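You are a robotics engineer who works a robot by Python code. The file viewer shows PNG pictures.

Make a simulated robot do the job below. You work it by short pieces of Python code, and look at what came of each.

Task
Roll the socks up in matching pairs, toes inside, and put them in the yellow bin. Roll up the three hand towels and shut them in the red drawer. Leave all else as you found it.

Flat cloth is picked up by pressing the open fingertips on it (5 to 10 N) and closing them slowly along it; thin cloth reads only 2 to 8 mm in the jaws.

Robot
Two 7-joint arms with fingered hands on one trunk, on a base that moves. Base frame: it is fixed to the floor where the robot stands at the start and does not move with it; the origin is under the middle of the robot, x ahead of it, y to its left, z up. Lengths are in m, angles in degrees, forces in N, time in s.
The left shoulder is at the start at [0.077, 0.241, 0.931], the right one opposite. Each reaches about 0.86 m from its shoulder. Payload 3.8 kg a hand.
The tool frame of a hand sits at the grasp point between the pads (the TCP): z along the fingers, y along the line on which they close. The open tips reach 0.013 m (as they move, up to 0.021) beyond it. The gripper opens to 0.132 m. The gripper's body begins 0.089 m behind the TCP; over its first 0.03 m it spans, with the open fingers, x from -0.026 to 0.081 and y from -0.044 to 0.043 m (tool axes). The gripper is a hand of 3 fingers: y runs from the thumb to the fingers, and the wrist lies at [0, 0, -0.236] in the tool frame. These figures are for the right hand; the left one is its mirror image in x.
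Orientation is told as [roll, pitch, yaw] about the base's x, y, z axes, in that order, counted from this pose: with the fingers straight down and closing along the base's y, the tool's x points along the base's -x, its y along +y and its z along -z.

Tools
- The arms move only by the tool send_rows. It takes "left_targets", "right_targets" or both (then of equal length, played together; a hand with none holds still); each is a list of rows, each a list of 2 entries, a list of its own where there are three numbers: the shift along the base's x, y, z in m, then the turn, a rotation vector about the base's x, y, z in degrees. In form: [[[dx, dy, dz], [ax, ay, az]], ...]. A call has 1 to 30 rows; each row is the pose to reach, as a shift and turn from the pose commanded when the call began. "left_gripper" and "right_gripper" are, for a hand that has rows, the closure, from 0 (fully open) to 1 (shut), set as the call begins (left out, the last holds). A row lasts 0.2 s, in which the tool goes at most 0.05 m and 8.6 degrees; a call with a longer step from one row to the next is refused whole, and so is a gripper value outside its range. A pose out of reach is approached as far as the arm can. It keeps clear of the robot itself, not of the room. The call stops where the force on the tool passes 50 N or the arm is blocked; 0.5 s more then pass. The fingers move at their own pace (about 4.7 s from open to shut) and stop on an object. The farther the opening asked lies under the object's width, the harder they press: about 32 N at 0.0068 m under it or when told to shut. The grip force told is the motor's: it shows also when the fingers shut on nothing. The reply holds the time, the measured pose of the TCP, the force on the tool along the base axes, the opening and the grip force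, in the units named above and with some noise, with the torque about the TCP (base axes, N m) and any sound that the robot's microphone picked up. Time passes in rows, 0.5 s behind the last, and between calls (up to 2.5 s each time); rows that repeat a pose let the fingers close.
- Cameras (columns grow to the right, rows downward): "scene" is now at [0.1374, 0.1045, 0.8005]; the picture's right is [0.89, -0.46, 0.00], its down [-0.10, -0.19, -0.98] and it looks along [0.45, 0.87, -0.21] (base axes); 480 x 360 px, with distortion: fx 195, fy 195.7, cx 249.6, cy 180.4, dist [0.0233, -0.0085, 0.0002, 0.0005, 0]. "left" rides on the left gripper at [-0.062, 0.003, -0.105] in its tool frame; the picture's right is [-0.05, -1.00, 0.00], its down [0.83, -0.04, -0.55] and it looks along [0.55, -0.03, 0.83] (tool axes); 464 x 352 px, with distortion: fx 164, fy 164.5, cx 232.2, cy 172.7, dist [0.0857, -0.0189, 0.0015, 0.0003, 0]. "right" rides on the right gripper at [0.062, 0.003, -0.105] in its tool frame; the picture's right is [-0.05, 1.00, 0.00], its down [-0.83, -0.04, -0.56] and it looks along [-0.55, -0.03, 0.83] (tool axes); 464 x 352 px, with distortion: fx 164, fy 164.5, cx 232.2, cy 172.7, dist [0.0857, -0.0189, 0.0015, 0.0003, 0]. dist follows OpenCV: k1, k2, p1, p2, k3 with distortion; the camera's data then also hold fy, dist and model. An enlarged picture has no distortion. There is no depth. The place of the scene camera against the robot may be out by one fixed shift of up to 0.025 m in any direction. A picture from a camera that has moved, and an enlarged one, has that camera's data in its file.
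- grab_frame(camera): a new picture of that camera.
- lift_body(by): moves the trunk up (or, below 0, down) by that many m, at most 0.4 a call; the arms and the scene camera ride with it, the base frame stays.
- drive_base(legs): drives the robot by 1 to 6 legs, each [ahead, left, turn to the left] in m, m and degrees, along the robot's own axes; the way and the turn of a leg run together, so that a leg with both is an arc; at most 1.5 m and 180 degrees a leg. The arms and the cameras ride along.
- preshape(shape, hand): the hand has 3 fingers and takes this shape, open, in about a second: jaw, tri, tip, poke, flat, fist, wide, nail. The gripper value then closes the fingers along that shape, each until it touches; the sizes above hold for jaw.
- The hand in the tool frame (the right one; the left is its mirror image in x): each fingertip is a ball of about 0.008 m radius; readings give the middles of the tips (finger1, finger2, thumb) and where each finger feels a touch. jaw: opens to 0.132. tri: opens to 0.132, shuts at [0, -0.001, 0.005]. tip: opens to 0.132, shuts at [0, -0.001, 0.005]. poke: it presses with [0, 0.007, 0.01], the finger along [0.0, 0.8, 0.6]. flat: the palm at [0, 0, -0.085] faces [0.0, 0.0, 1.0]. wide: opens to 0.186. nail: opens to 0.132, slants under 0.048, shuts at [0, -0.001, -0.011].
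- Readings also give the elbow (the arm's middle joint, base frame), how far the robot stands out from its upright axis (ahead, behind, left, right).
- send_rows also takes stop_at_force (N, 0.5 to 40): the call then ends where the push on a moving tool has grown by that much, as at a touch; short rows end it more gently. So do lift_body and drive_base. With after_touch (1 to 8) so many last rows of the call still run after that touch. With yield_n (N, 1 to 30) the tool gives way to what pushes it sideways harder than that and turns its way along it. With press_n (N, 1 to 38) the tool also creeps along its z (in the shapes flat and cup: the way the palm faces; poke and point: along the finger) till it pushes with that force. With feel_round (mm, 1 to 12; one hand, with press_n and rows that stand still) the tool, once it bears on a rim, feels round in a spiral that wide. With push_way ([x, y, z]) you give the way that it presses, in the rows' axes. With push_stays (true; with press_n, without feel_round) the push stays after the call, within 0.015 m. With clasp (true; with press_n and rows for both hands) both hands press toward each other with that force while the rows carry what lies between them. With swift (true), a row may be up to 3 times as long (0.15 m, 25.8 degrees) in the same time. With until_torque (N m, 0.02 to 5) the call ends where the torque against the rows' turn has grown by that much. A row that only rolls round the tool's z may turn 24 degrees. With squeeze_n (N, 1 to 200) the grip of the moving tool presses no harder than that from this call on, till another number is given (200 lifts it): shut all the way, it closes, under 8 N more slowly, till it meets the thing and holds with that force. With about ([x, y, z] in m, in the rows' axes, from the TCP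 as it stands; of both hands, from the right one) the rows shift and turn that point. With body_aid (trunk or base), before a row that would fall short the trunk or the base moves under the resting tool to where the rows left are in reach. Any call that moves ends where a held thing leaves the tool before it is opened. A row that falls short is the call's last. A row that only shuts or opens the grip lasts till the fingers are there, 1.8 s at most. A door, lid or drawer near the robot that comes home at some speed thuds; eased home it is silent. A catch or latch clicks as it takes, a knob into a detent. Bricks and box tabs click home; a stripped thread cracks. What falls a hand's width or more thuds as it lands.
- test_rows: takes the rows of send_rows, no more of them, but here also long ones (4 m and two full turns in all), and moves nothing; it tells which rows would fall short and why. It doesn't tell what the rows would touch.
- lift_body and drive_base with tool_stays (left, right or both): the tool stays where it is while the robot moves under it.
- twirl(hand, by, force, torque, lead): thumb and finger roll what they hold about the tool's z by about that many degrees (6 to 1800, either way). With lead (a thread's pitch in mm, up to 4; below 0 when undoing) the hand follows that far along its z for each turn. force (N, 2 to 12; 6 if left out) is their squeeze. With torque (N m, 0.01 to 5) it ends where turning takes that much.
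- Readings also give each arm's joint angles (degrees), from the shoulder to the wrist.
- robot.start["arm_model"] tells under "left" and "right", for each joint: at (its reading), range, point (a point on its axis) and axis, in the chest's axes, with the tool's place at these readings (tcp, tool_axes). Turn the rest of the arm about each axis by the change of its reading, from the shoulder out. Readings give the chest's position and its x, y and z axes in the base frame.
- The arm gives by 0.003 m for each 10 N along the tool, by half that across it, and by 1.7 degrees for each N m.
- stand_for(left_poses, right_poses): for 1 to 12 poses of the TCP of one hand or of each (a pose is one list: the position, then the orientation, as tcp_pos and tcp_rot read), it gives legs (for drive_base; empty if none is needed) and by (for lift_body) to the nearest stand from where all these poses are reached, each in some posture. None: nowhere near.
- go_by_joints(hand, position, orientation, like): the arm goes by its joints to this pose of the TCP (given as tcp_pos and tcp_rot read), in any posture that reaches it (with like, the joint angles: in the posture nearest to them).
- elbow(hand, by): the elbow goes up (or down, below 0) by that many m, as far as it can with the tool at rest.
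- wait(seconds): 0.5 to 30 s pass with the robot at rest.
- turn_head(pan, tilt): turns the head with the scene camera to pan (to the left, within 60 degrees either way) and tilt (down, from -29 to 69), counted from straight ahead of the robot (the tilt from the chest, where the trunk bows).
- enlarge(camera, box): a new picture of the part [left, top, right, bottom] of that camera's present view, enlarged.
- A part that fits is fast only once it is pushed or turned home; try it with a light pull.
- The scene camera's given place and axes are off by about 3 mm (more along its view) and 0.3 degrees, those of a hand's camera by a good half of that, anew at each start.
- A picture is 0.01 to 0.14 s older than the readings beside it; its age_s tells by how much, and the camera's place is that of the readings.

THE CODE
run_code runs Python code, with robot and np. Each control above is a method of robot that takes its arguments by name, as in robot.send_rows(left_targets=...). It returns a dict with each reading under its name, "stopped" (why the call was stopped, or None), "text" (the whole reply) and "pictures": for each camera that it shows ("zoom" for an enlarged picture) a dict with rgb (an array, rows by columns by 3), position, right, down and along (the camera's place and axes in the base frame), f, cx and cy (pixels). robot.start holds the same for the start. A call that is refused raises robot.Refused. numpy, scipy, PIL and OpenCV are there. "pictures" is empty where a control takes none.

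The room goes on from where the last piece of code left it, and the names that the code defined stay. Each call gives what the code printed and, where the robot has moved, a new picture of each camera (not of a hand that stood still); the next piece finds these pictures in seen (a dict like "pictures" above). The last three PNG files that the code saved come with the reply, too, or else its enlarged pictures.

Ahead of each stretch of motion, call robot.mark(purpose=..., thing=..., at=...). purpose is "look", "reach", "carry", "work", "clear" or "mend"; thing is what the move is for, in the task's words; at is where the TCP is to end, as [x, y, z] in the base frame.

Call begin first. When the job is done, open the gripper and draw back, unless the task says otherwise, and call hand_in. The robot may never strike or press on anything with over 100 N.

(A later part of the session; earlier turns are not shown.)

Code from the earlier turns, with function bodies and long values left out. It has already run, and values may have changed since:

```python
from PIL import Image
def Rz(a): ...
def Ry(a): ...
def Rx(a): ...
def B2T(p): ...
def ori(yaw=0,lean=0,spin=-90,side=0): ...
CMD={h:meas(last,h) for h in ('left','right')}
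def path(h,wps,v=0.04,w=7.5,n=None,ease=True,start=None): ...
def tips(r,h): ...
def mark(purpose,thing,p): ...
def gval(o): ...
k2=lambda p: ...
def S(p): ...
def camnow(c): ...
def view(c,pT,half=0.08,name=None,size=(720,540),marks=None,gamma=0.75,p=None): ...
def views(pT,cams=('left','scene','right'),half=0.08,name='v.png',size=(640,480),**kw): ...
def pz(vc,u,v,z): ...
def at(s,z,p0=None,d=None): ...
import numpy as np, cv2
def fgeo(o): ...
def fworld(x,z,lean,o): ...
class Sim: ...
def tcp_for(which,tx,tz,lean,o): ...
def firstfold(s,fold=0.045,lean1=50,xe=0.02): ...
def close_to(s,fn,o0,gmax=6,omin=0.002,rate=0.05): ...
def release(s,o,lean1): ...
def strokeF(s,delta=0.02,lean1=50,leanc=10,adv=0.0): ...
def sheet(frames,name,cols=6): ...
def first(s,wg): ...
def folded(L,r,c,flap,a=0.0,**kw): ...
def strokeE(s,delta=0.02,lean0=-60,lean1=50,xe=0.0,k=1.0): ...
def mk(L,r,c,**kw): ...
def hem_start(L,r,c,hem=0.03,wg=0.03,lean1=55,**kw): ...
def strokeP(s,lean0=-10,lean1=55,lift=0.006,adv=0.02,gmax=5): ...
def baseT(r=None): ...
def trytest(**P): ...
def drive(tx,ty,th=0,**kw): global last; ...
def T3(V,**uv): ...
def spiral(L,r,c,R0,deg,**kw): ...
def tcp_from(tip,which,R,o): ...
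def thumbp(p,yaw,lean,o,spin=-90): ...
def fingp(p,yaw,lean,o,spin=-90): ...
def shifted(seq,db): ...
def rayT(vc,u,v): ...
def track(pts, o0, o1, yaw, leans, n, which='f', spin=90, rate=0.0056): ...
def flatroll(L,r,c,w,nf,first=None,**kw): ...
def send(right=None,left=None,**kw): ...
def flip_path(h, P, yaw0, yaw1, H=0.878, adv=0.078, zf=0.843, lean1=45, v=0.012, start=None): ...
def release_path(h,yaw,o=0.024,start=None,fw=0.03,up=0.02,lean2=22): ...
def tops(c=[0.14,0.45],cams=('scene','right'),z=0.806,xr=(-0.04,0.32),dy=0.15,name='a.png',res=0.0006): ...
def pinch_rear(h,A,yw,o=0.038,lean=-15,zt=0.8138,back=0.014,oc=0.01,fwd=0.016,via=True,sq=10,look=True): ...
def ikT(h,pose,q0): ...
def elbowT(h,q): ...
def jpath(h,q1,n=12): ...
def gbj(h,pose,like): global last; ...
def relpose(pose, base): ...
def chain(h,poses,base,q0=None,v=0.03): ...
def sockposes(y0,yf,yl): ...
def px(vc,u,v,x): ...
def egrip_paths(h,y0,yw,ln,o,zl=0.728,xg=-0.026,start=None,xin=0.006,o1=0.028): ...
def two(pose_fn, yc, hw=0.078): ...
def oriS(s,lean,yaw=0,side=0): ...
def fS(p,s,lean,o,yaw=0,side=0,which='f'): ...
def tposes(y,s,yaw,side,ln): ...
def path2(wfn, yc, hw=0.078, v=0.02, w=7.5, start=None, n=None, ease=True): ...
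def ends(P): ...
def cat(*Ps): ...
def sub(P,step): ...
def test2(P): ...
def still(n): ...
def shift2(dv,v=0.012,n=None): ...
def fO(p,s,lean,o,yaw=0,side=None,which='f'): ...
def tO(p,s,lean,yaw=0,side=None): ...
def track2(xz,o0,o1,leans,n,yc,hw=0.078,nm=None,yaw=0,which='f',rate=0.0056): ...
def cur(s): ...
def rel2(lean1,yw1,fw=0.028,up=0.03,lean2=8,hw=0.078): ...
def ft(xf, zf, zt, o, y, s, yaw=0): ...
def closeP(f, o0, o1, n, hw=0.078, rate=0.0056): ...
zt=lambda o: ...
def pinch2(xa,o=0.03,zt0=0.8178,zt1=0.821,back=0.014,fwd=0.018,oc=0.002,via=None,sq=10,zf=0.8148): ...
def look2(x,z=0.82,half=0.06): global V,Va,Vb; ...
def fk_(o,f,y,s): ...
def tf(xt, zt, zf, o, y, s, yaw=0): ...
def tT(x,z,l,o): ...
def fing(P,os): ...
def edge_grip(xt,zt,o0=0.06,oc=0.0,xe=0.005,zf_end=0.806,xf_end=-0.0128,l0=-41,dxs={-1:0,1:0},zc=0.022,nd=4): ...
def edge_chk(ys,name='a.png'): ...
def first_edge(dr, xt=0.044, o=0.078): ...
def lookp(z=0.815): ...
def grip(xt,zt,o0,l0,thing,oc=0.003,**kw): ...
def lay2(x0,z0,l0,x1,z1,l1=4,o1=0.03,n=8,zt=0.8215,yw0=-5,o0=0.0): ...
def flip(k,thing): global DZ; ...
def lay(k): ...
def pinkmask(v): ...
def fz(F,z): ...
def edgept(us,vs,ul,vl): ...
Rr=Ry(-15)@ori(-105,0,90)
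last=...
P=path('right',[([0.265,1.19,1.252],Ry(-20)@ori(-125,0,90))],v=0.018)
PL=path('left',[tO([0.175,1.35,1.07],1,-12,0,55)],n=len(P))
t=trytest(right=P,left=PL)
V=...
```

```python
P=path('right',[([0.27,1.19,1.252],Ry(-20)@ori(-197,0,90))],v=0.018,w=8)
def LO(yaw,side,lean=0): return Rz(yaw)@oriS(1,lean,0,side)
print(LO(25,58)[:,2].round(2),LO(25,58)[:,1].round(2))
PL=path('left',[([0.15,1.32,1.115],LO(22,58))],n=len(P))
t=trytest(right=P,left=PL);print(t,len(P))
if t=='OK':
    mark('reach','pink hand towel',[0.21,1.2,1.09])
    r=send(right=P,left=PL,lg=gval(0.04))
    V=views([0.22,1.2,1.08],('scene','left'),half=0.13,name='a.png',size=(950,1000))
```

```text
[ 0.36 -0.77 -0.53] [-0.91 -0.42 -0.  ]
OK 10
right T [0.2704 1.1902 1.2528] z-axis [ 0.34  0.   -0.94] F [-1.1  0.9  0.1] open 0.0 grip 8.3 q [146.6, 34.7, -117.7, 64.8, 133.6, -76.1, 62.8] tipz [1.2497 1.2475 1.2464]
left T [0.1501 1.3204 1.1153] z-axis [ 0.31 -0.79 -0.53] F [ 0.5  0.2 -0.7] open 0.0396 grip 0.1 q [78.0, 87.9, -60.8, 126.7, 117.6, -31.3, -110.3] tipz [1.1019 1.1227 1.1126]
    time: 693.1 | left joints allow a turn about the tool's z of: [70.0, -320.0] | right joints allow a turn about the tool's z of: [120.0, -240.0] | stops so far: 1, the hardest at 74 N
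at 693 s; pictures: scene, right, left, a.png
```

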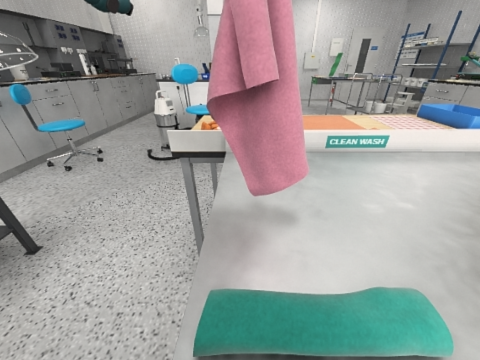

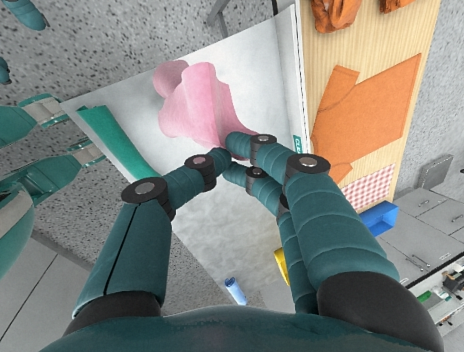

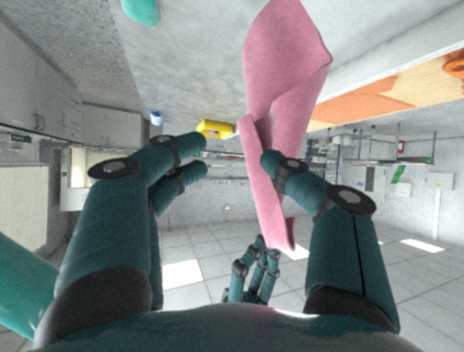

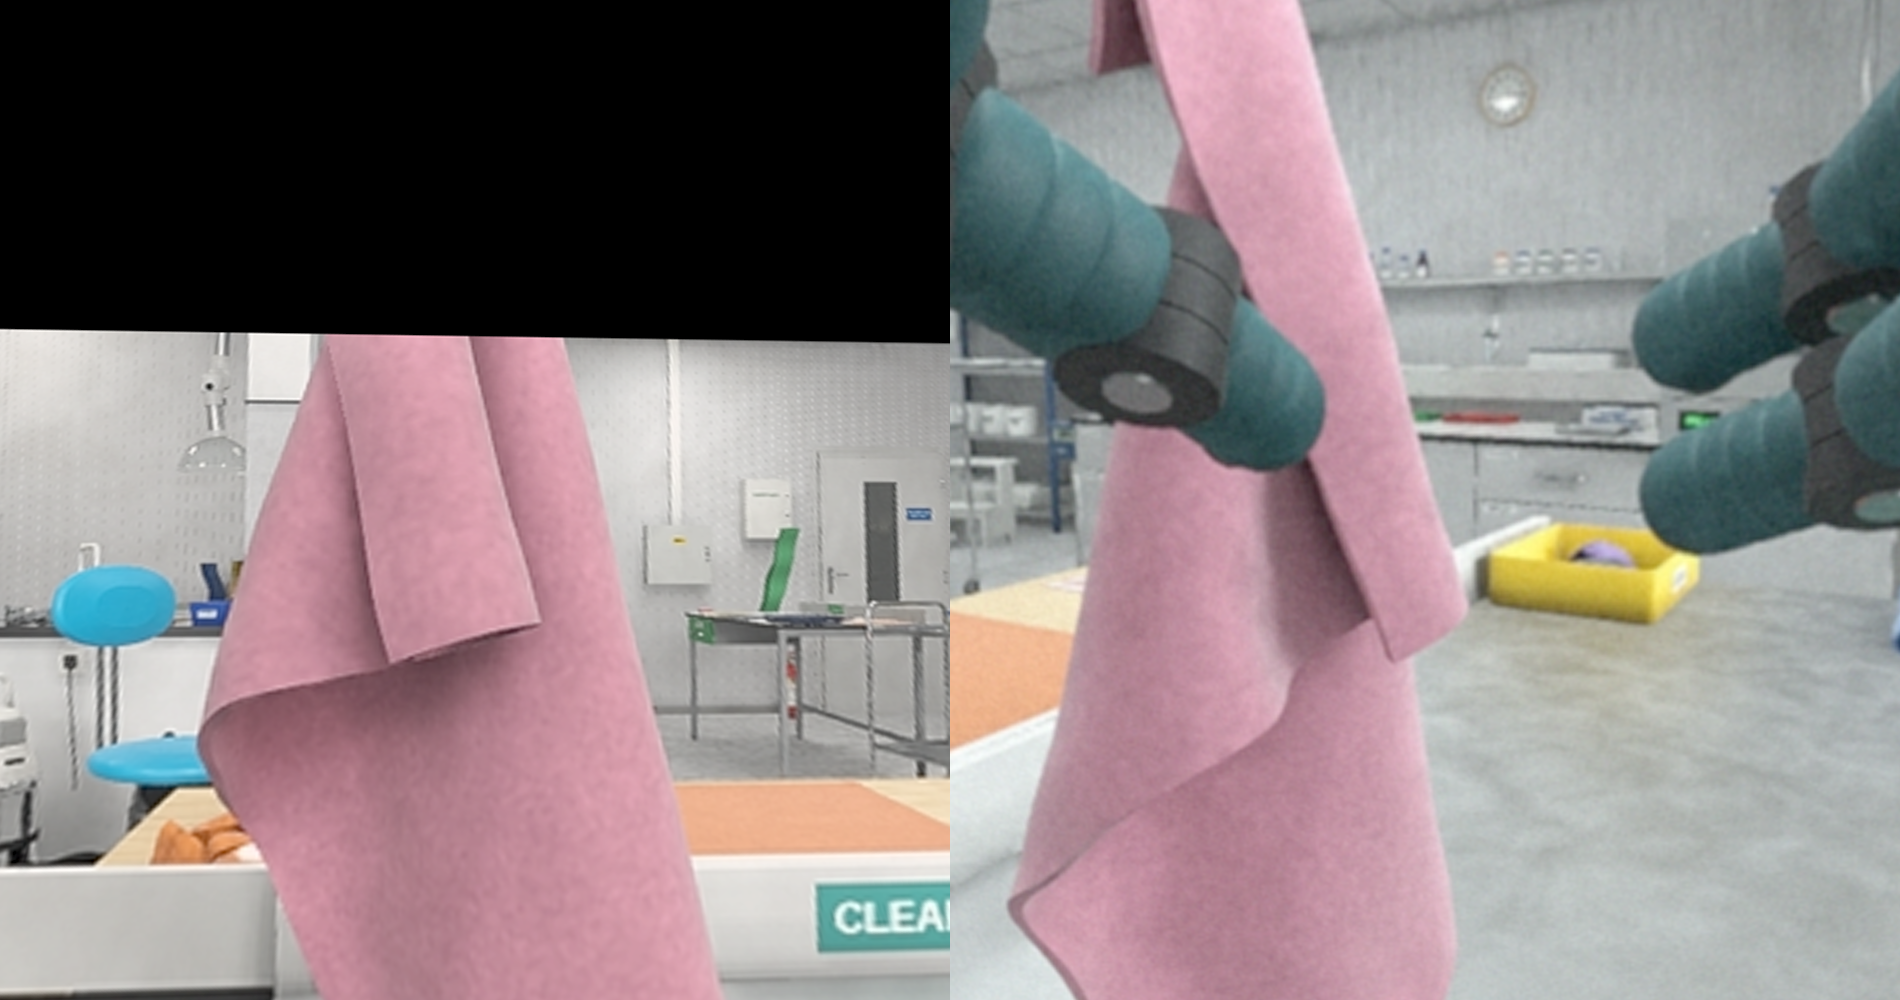

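```python
C,e_=T3(V,scene=(388,663),left=(1392,659));print('C',C,e_)
print('fold bottom',T3(V,scene=(540,622),left=(1466,610)))
def match(us,vs,poly):
    poly=np.array(poly,float);ts=np.linspace(0,len(poly)-1,120)
    return min((T3(V,scene=(us,vs),left=(np.interp(t,range(len(poly)),poly[:,0]),np.interp(t,range(len(poly)),poly[:,1]))) for t in ts),key=lambda a:np.max(a[1]))
edgeL=[(1392,659),(1358,575),(1312,460),(1250,290),(1195,160),(1140,10)]
for uv in [(372,590),(361,500),(348,420),(331,345)]: print(match(*uv,edgeL))
foldL=[(1466,610),(1440,520),(1408,400),(1380,290),(1340,150),(1300,0)]
for uv in [(520,560),(500,480),(485,410),(470,345)]: print('f',match(*uv,foldL))
# lower hem behind the strip
hemL=[(1372,618),(1310,660),(1285,700),(1265,735),(1150,805),(1060,870),(1015,900)]
for uv in [(380,663),(340,675),(280,692),(230,703),(203,735)]: print('hem',match(*uv,hemL))
print(B2T(V['left']['position']))
```

```text
C [0.2184 1.2226 1.0387] [0.0028, 0.0028]
fold bottom (array([0.2151, 1.1831, 1.0463]), [0.0007, 0.0007])
(array([0.2209, 1.2278, 1.0556]), [0.0001, 0.0001])
(array([0.23  , 1.2315, 1.0807]), [0.0001, 0.0001])
(array([0.2376, 1.2358, 1.1047]), [0.0002, 0.0002])
(array([0.2427, 1.2415, 1.1275]), [0.0003, 0.0003])
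f (array([0.2181, 1.188 , 1.0633]), [0.0003, 0.0003])
f (array([0.2228, 1.1928, 1.0861]), [0.0003, 0.0003])
f (array([0.2267, 1.1967, 1.1061]), [0.0001, 0.0001])
f (array([0.2298, 1.2008, 1.1252]), [0.0002, 0.0002])
hem (array([0.2444, 1.2263, 1.034 ]), [0.0001, 0.0001])
hem (array([0.2418, 1.2377, 1.0306]), [0.0001, 0.0001])
hem (array([0.2397, 1.2545, 1.0264]), [0.0002, 0.0002])
hem (array([0.2449, 1.2695, 1.0226]), [0.0, 0.0])
hem (array([0.2592, 1.2798, 1.0114]), [0.0001, 0.0001])
[0.10258817 1.43272468 1.1192    ]
at 693 s; pictures: none, as the robot has not moved
```

```python
def Rxz(x,z):
    z=np.array(z,float);z/=np.linalg.norm(z);x=np.array(x,float);x-=z*(x@z);x/=np.linalg.norm(x);return np.stack([x,np.cross(z,x),z],1)
RL=Rxz([0.25,0.03,0.97],[0.2,-0.98,-0.02]);print(RL.round(2),CMD['left'][1].round(2))
oL=0.03
W=[tcp_from(p,'t',RL,oL) for p in ([0.232,1.283,1.093],[0.245,1.24,1.088],[0.2415,1.211,1.088])]
PL=path('left',W[:1],v=0.02)+path('left',W[1:],v=0.012,start=W[0])
PL=path('left',W,v=0.012,w=7)
t=trytest(left=PL);print(t,len(PL));fing(PL,[oL]*30)
if t=='OK':
    mark('reach','pink hand towel',PL[-1][0])
    r=send(left=PL,lg=gval(oL))
    V=views([0.23,1.22,1.085],('scene','left'),half=0.07,name='a.png',size=(950,900))
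```

```text
[[ 0.25 -0.95  0.2 ]
 [ 0.03 -0.2  -0.98]
 [ 0.97  0.25 -0.02]] [[ 0.2  -0.93  0.32]
 [-0.49 -0.37 -0.79]
 [ 0.85 -0.   -0.53]]
OK 14
[0.136 1.306 1.111] [0.18  1.324 1.111]
[0.148 1.302 1.11 ] [0.192 1.319 1.107]
[0.159 1.297 1.108] [0.203 1.313 1.103]
[0.168 1.292 1.107] [0.213 1.306 1.1  ]
[0.177 1.285 1.106] [0.221 1.299 1.097]
[0.183 1.279 1.105] [0.228 1.291 1.095]
[0.189 1.272 1.104] [0.233 1.282 1.093]
[0.193 1.263 1.103] [0.238 1.273 1.091]
[0.197 1.252 1.101] [0.242 1.262 1.089]
[0.2  1.24 1.1 ] [0.245 1.25  1.088]
[0.201 1.229 1.1  ] [0.245 1.239 1.088]
[0.201 1.218 1.1  ] [0.245 1.228 1.088]
[0.199 1.206 1.1  ] [0.243 1.217 1.088]
[0.198 1.201 1.1  ] [0.242 1.211 1.088]
left T [0.2189 1.2107 1.0938] z-axis [ 0.2  -0.98 -0.02] F [ 0.6  0.3 -0.8] open 0.0294 grip 0.1 q [50.8, 48.1, -37.3, 102.6, 129.5, -31.4, -137.2] tipz [1.0878 1.1108 1.0881]
    time: 699.4 | left joints allow a turn about the tool's z of: [50.0, -330.0] | stops so far: 1, the hardest at 74 N
at 700 s; pictures: scene, left, a.png
```

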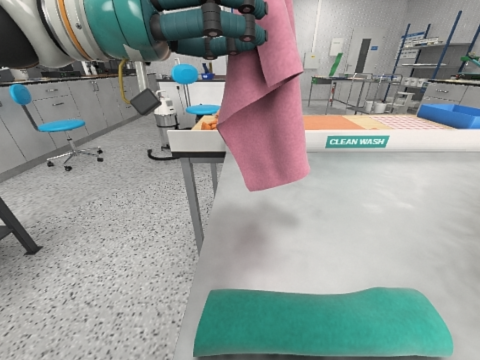

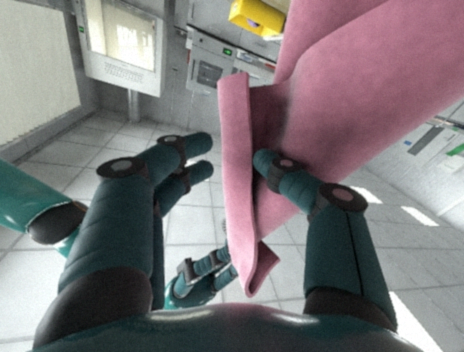

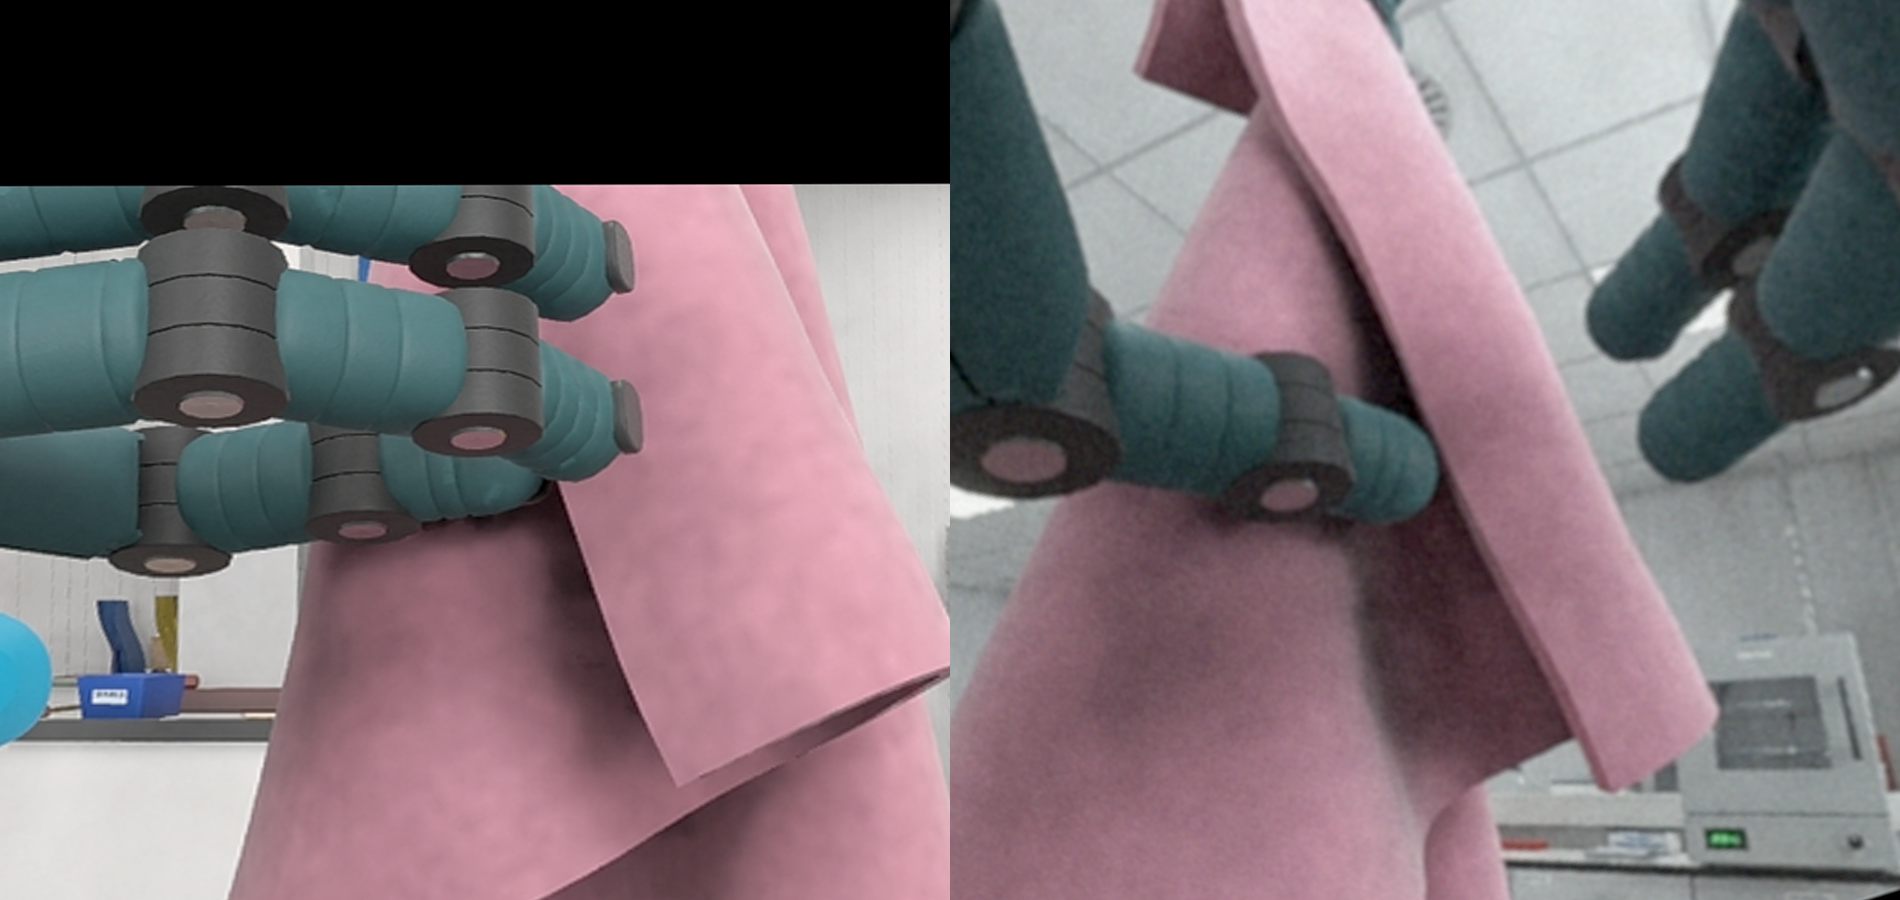

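```python
print('C',T3(V,scene=(678,785),left=(1610,790)))
edgeL=[(1610,790),(1530,640),(1450,480),(1385,320),(1300,160),(1240,20)]
for uv in [(640,705),(600,600),(575,540),(558,490)]: print(match(*uv,edgeL))
print(tips(last,'left').round(4))
print('thumb ball',T3(V,scene=(492,470),left=(1388,468)))
print('lower finger',T3(V,scene=(560,415),left=(1683,435)))
```

```text
C (array([0.215 , 1.192 , 1.0384]), [0.0009, 0.0009])
(array([0.2181, 1.1969, 1.0484]), [0.0001, 0.0001])
(array([0.2237, 1.2021, 1.0629]), [0.0, 0.0])
(array([0.2268, 1.2055, 1.0717]), [0.0001, 0.0001])
(array([0.2294, 1.2079, 1.0791]), [0.0001, 0.0001])
[[0.1954 1.2008 1.0878]
 [0.201  1.2013 1.1108]
 [0.2422 1.2116 1.0881]]
thumb ball (array([0.2375, 1.2179, 1.0835]), [0.0009, 0.0009])
lower finger (array([0.1953, 1.2083, 1.0855]), [0.001, 0.001])
at 700 s; pictures: none, as the robot has not moved
```

```python
RL=Rz(10)@RL
W=[tcp_from(p,'t',RL,oL) for p in ([0.245,1.236,1.089],[0.2515,1.247,1.09],[0.2535,1.236,1.09],[0.2485,1.208,1.09])]
PL=path('left',W,v=0.008,w=7)
t=trytest(left=PL);print(t,len(PL))
if t=='OK':
    mark('mend','pink hand towel',PL[-1][0])
    r=send(left=PL)
    V=views([0.23,1.22,1.085],('scene','left'),half=0.07,name='a.png',size=(950,900))
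```

```text
OK 11
left T [0.2263 1.2033 1.0961] z-axis [ 0.37 -0.93 -0.01] F [ 0.5  0.3 -0.6] open 0.0294 grip 0.0 q [56.7, 55.0, -50.0, 110.6, 120.7, -9.8, -124.0] tipz [1.0902 1.1132 1.0903]
    time: 704.7 | left joints allow a turn about the tool's z of: [60.0, -330.0] | stops so far: 1, the hardest at 74 N
at 705 s; pictures: scene, left, a.png
```

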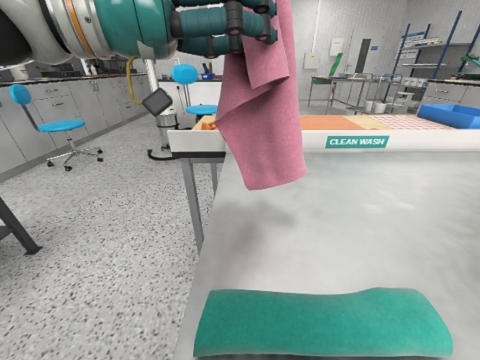

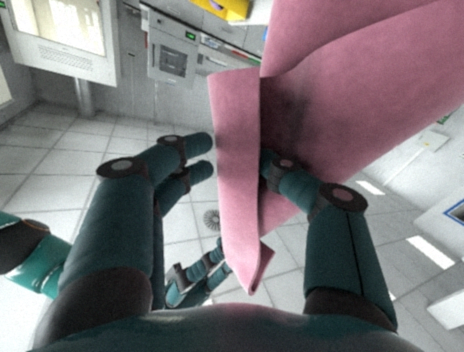

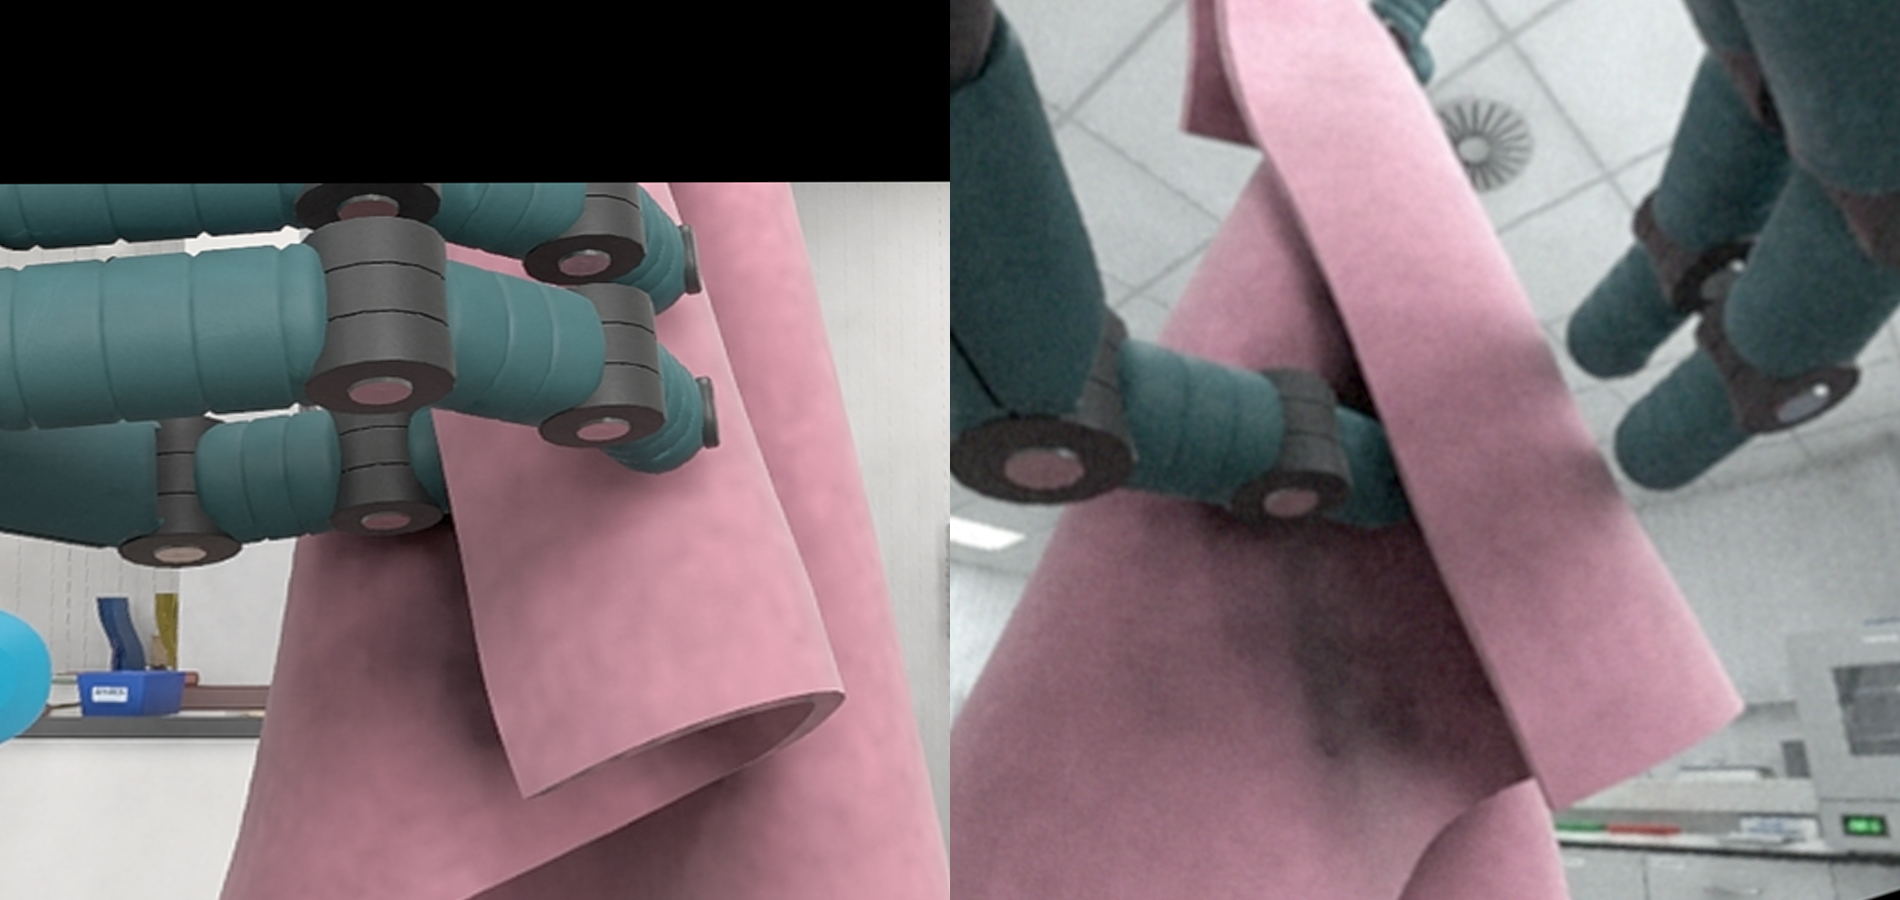

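```python
print('C',T3(V,scene=(524,797),left=(1552,812)))
edgeL=[(1552,812),(1480,650),(1410,500),(1350,350),(1290,210),(1235,90)]
for uv in [(490,700),(466,600),(450,510),(434,420)]: print(match(*uv,edgeL))
RL2=Rz(-8)@RL;n=7
PL=[]
for i in range(1,n+1):
    f=min(1,i/3);oo=max(0.0,oL-0.0056*i)
    PL.append(tcp_from(np.array([0.2485,1.208,1.09])+f*np.array([-0.003,-0.007,0]),'t',Rz(-8*i/n)@RL,oo))
t=trytest(left=PL);print(t)
if t=='OK':
    mark('work','pink hand towel',PL[-1][0])
    r=send(left=PL,lg=1.0,squeeze_n=7)
    V=views([0.23,1.21,1.085],('scene','left'),half=0.06,name='a.png',size=(950,900))
```

```text
C (array([0.2166, 1.2132, 1.0366]), [0.0009, 0.0009])
(array([0.2194, 1.2177, 1.0486]), [0.0002, 0.0002])
(array([0.2245, 1.2212, 1.0628]), [0.0001, 0.0001])
(array([0.2299, 1.2237, 1.0762]), [0.0001, 0.0001])
(array([0.2344, 1.2261, 1.0898]), [0.0001, 0.0001])
OK
left T [0.2374 1.2032 1.0925] z-axis [ 0.23 -0.97 -0.02] F [ 0.4  0.3 -0.3] open 0.0 grip 6.7 q [52.9, 46.9, -39.4, 100.0, 128.7, -29.0, -136.7] tipz [1.0817 1.1057 1.0894]
    time: 709.5 | left joints allow a turn about the tool's z of: [50.0, -330.0] | stops so far: 1, the hardest at 74 N
at 710 s; pictures: scene, left, a.png
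```

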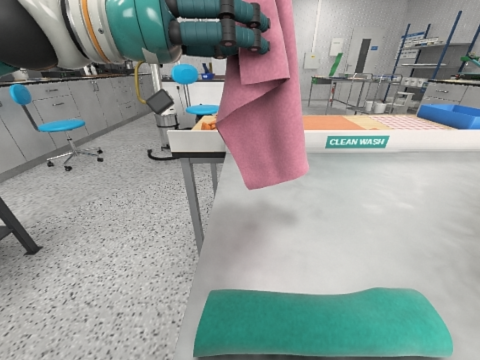

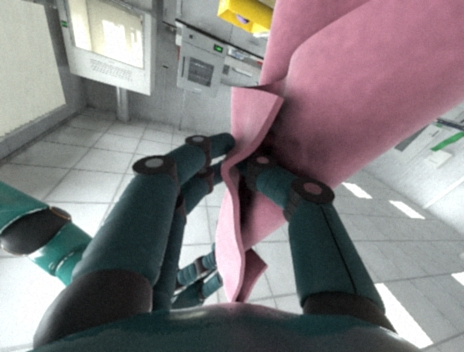

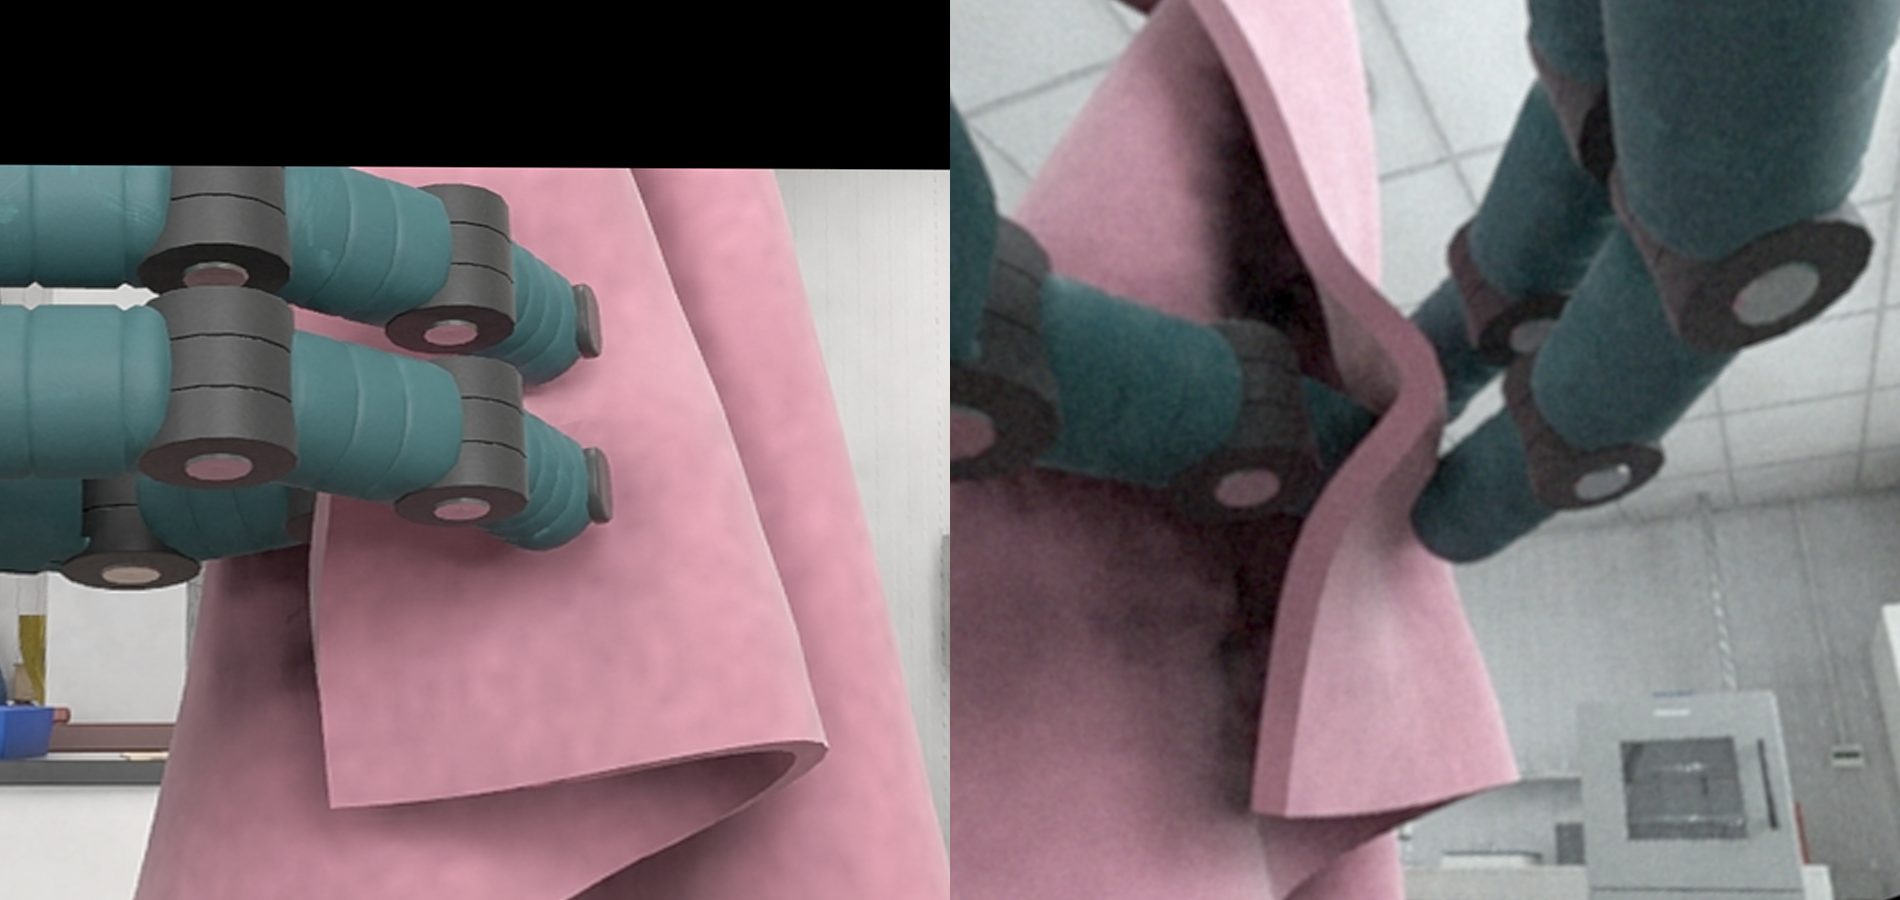

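```python
def LR(yaw,lean,side): return Rz(yaw)@oriS(1,lean,0,side)
WL=[([0.238,1.265,1.135],LR(14,-16,62)),([0.24,1.29,1.2],LR(16,-26,35)),([0.24,1.285,1.245],LR(18,-38,10))]
WR=[([0.266,1.175,1.24],Ry(-20)@ori(-175,0,90)),([0.258,1.15,1.205],Ry(-20)@Rx(8)@ori(-145,0,90)),([0.25,1.155,1.17],Ry(-22)@Rx(20)@ori(-115,0,90))]
PL=path('left',WL,v=0.02,w=7.5);PR=path('right',WR,v=0.02,w=7.5);n=max(len(PL),len(PR))
PL=path('left',WL,n=n,v=0.02);PR=path('right',WR,n=n,v=0.02)
print(n,np.round([np.linalg.norm(a[0]-b[0]) for a,b in zip(PL,PR)],3),PR[-1][1][:,2].round(2))
t=trytest(left=PL,right=PR);print(t)
```

```text
15 [0.162 0.157 0.152 0.148 0.143 0.141 0.139 0.139 0.14  0.141 0.141 0.144
 0.147 0.149 0.15 ] [ 0.35  0.34 -0.87]
OK
at 712 s; pictures: scene
```

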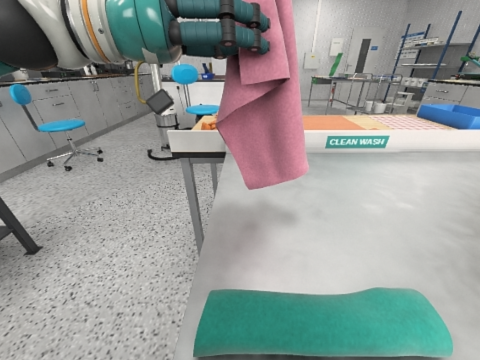

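```python
def RR(yaw,lean,side): return Rz(yaw)@oriS(-1,lean,0,side)
PO=path('right',[([0.246,1.15,1.174],None)],n=3,start=PR[-1])
PW=path('right',[([0.215,1.115,1.175],Ry(-22)@Rx(34)@ori(-95,0,90)),([0.175,1.10,1.11],RR(-38,0,72))],v=0.02,start=PO[-1])
t=trytest(right=(PR+PO+PW)[1::2]);print(t,len(PW))
if t=='OK':
    mark('work','pink hand towel',PL[-1][0])
    r=send(left=PL,right=PR,quiet=True)
    mark('reach','pink hand towel',PW[-1][0])
    r=send(right=PO+PW,rg=gval(0.05))
    V=views([0.25,1.24,1.06],('scene','right'),half=0.2,name='a.png',size=(950,1000))
```

```text
OK 13
right T [0.1756 1.1001 1.1105] z-axis [ 0.58  0.75 -0.31] F [-0.7 -0.1  0.1] open 0.049 grip 0.2 q [82.3, 92.9, -78.1, 135.2, 29.4, -8.8, -23.6] tipz [1.0979 1.1196 1.1095]
    time: 722.2 | right joints allow a turn about the tool's z of: [260.0, -250.0] | stops so far: 1, the hardest at 74 N
at 723 s; pictures: scene, right, left, a.png
```

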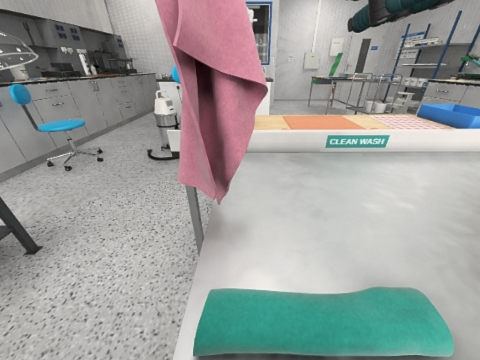

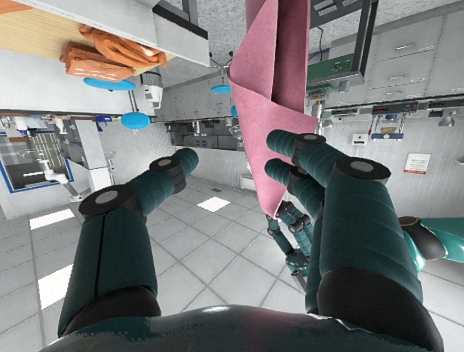

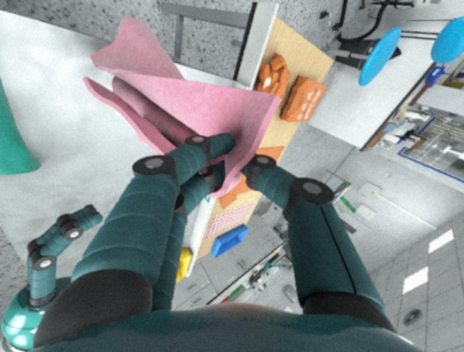

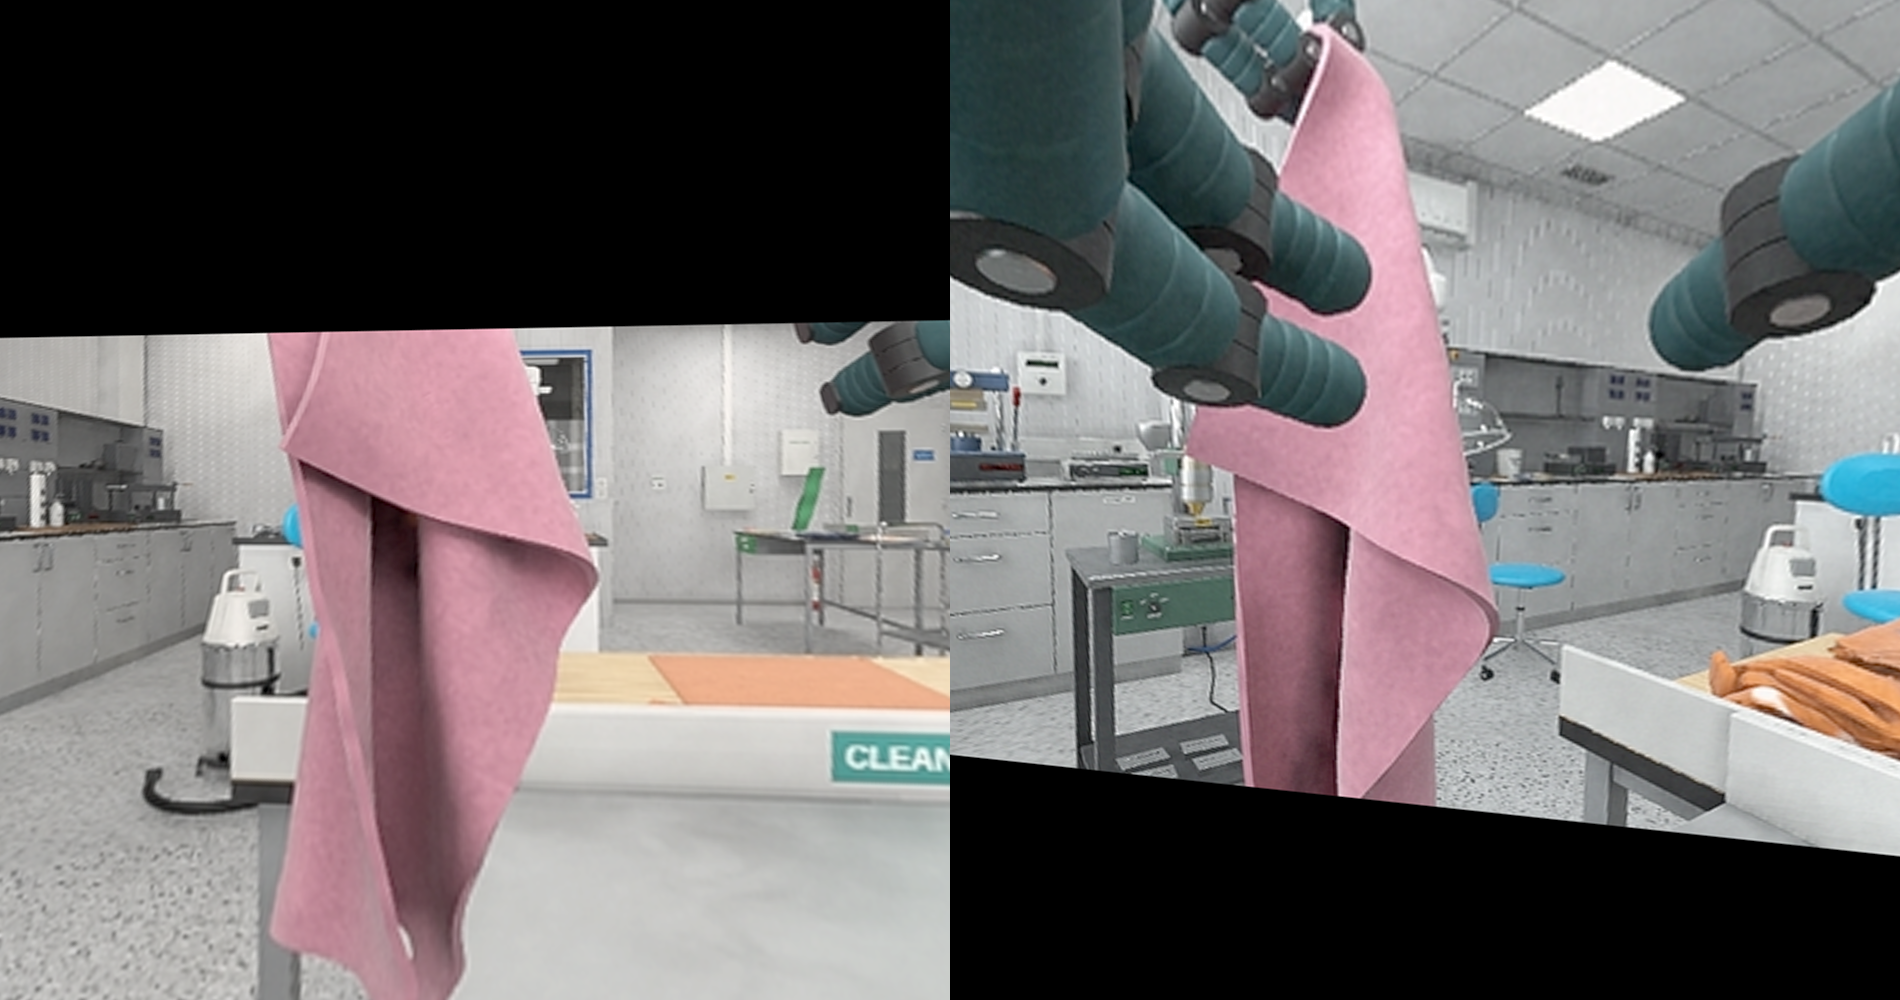

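```python
V=views([0.21,1.27,1.1],('scene','right','left'),half=0.11,name='a.png',size=(660,900))
Image.fromarray(camnow('left')['rgb']).resize((1392,1056),Image.LANCZOS).save('b.png')
print(CMD['left'][0],last['left_elbow'])
```

```text
[0.24  1.285 1.245] [0.097, 1.2989, 1.362]
at 726 s; pictures: a.png, b.png
```

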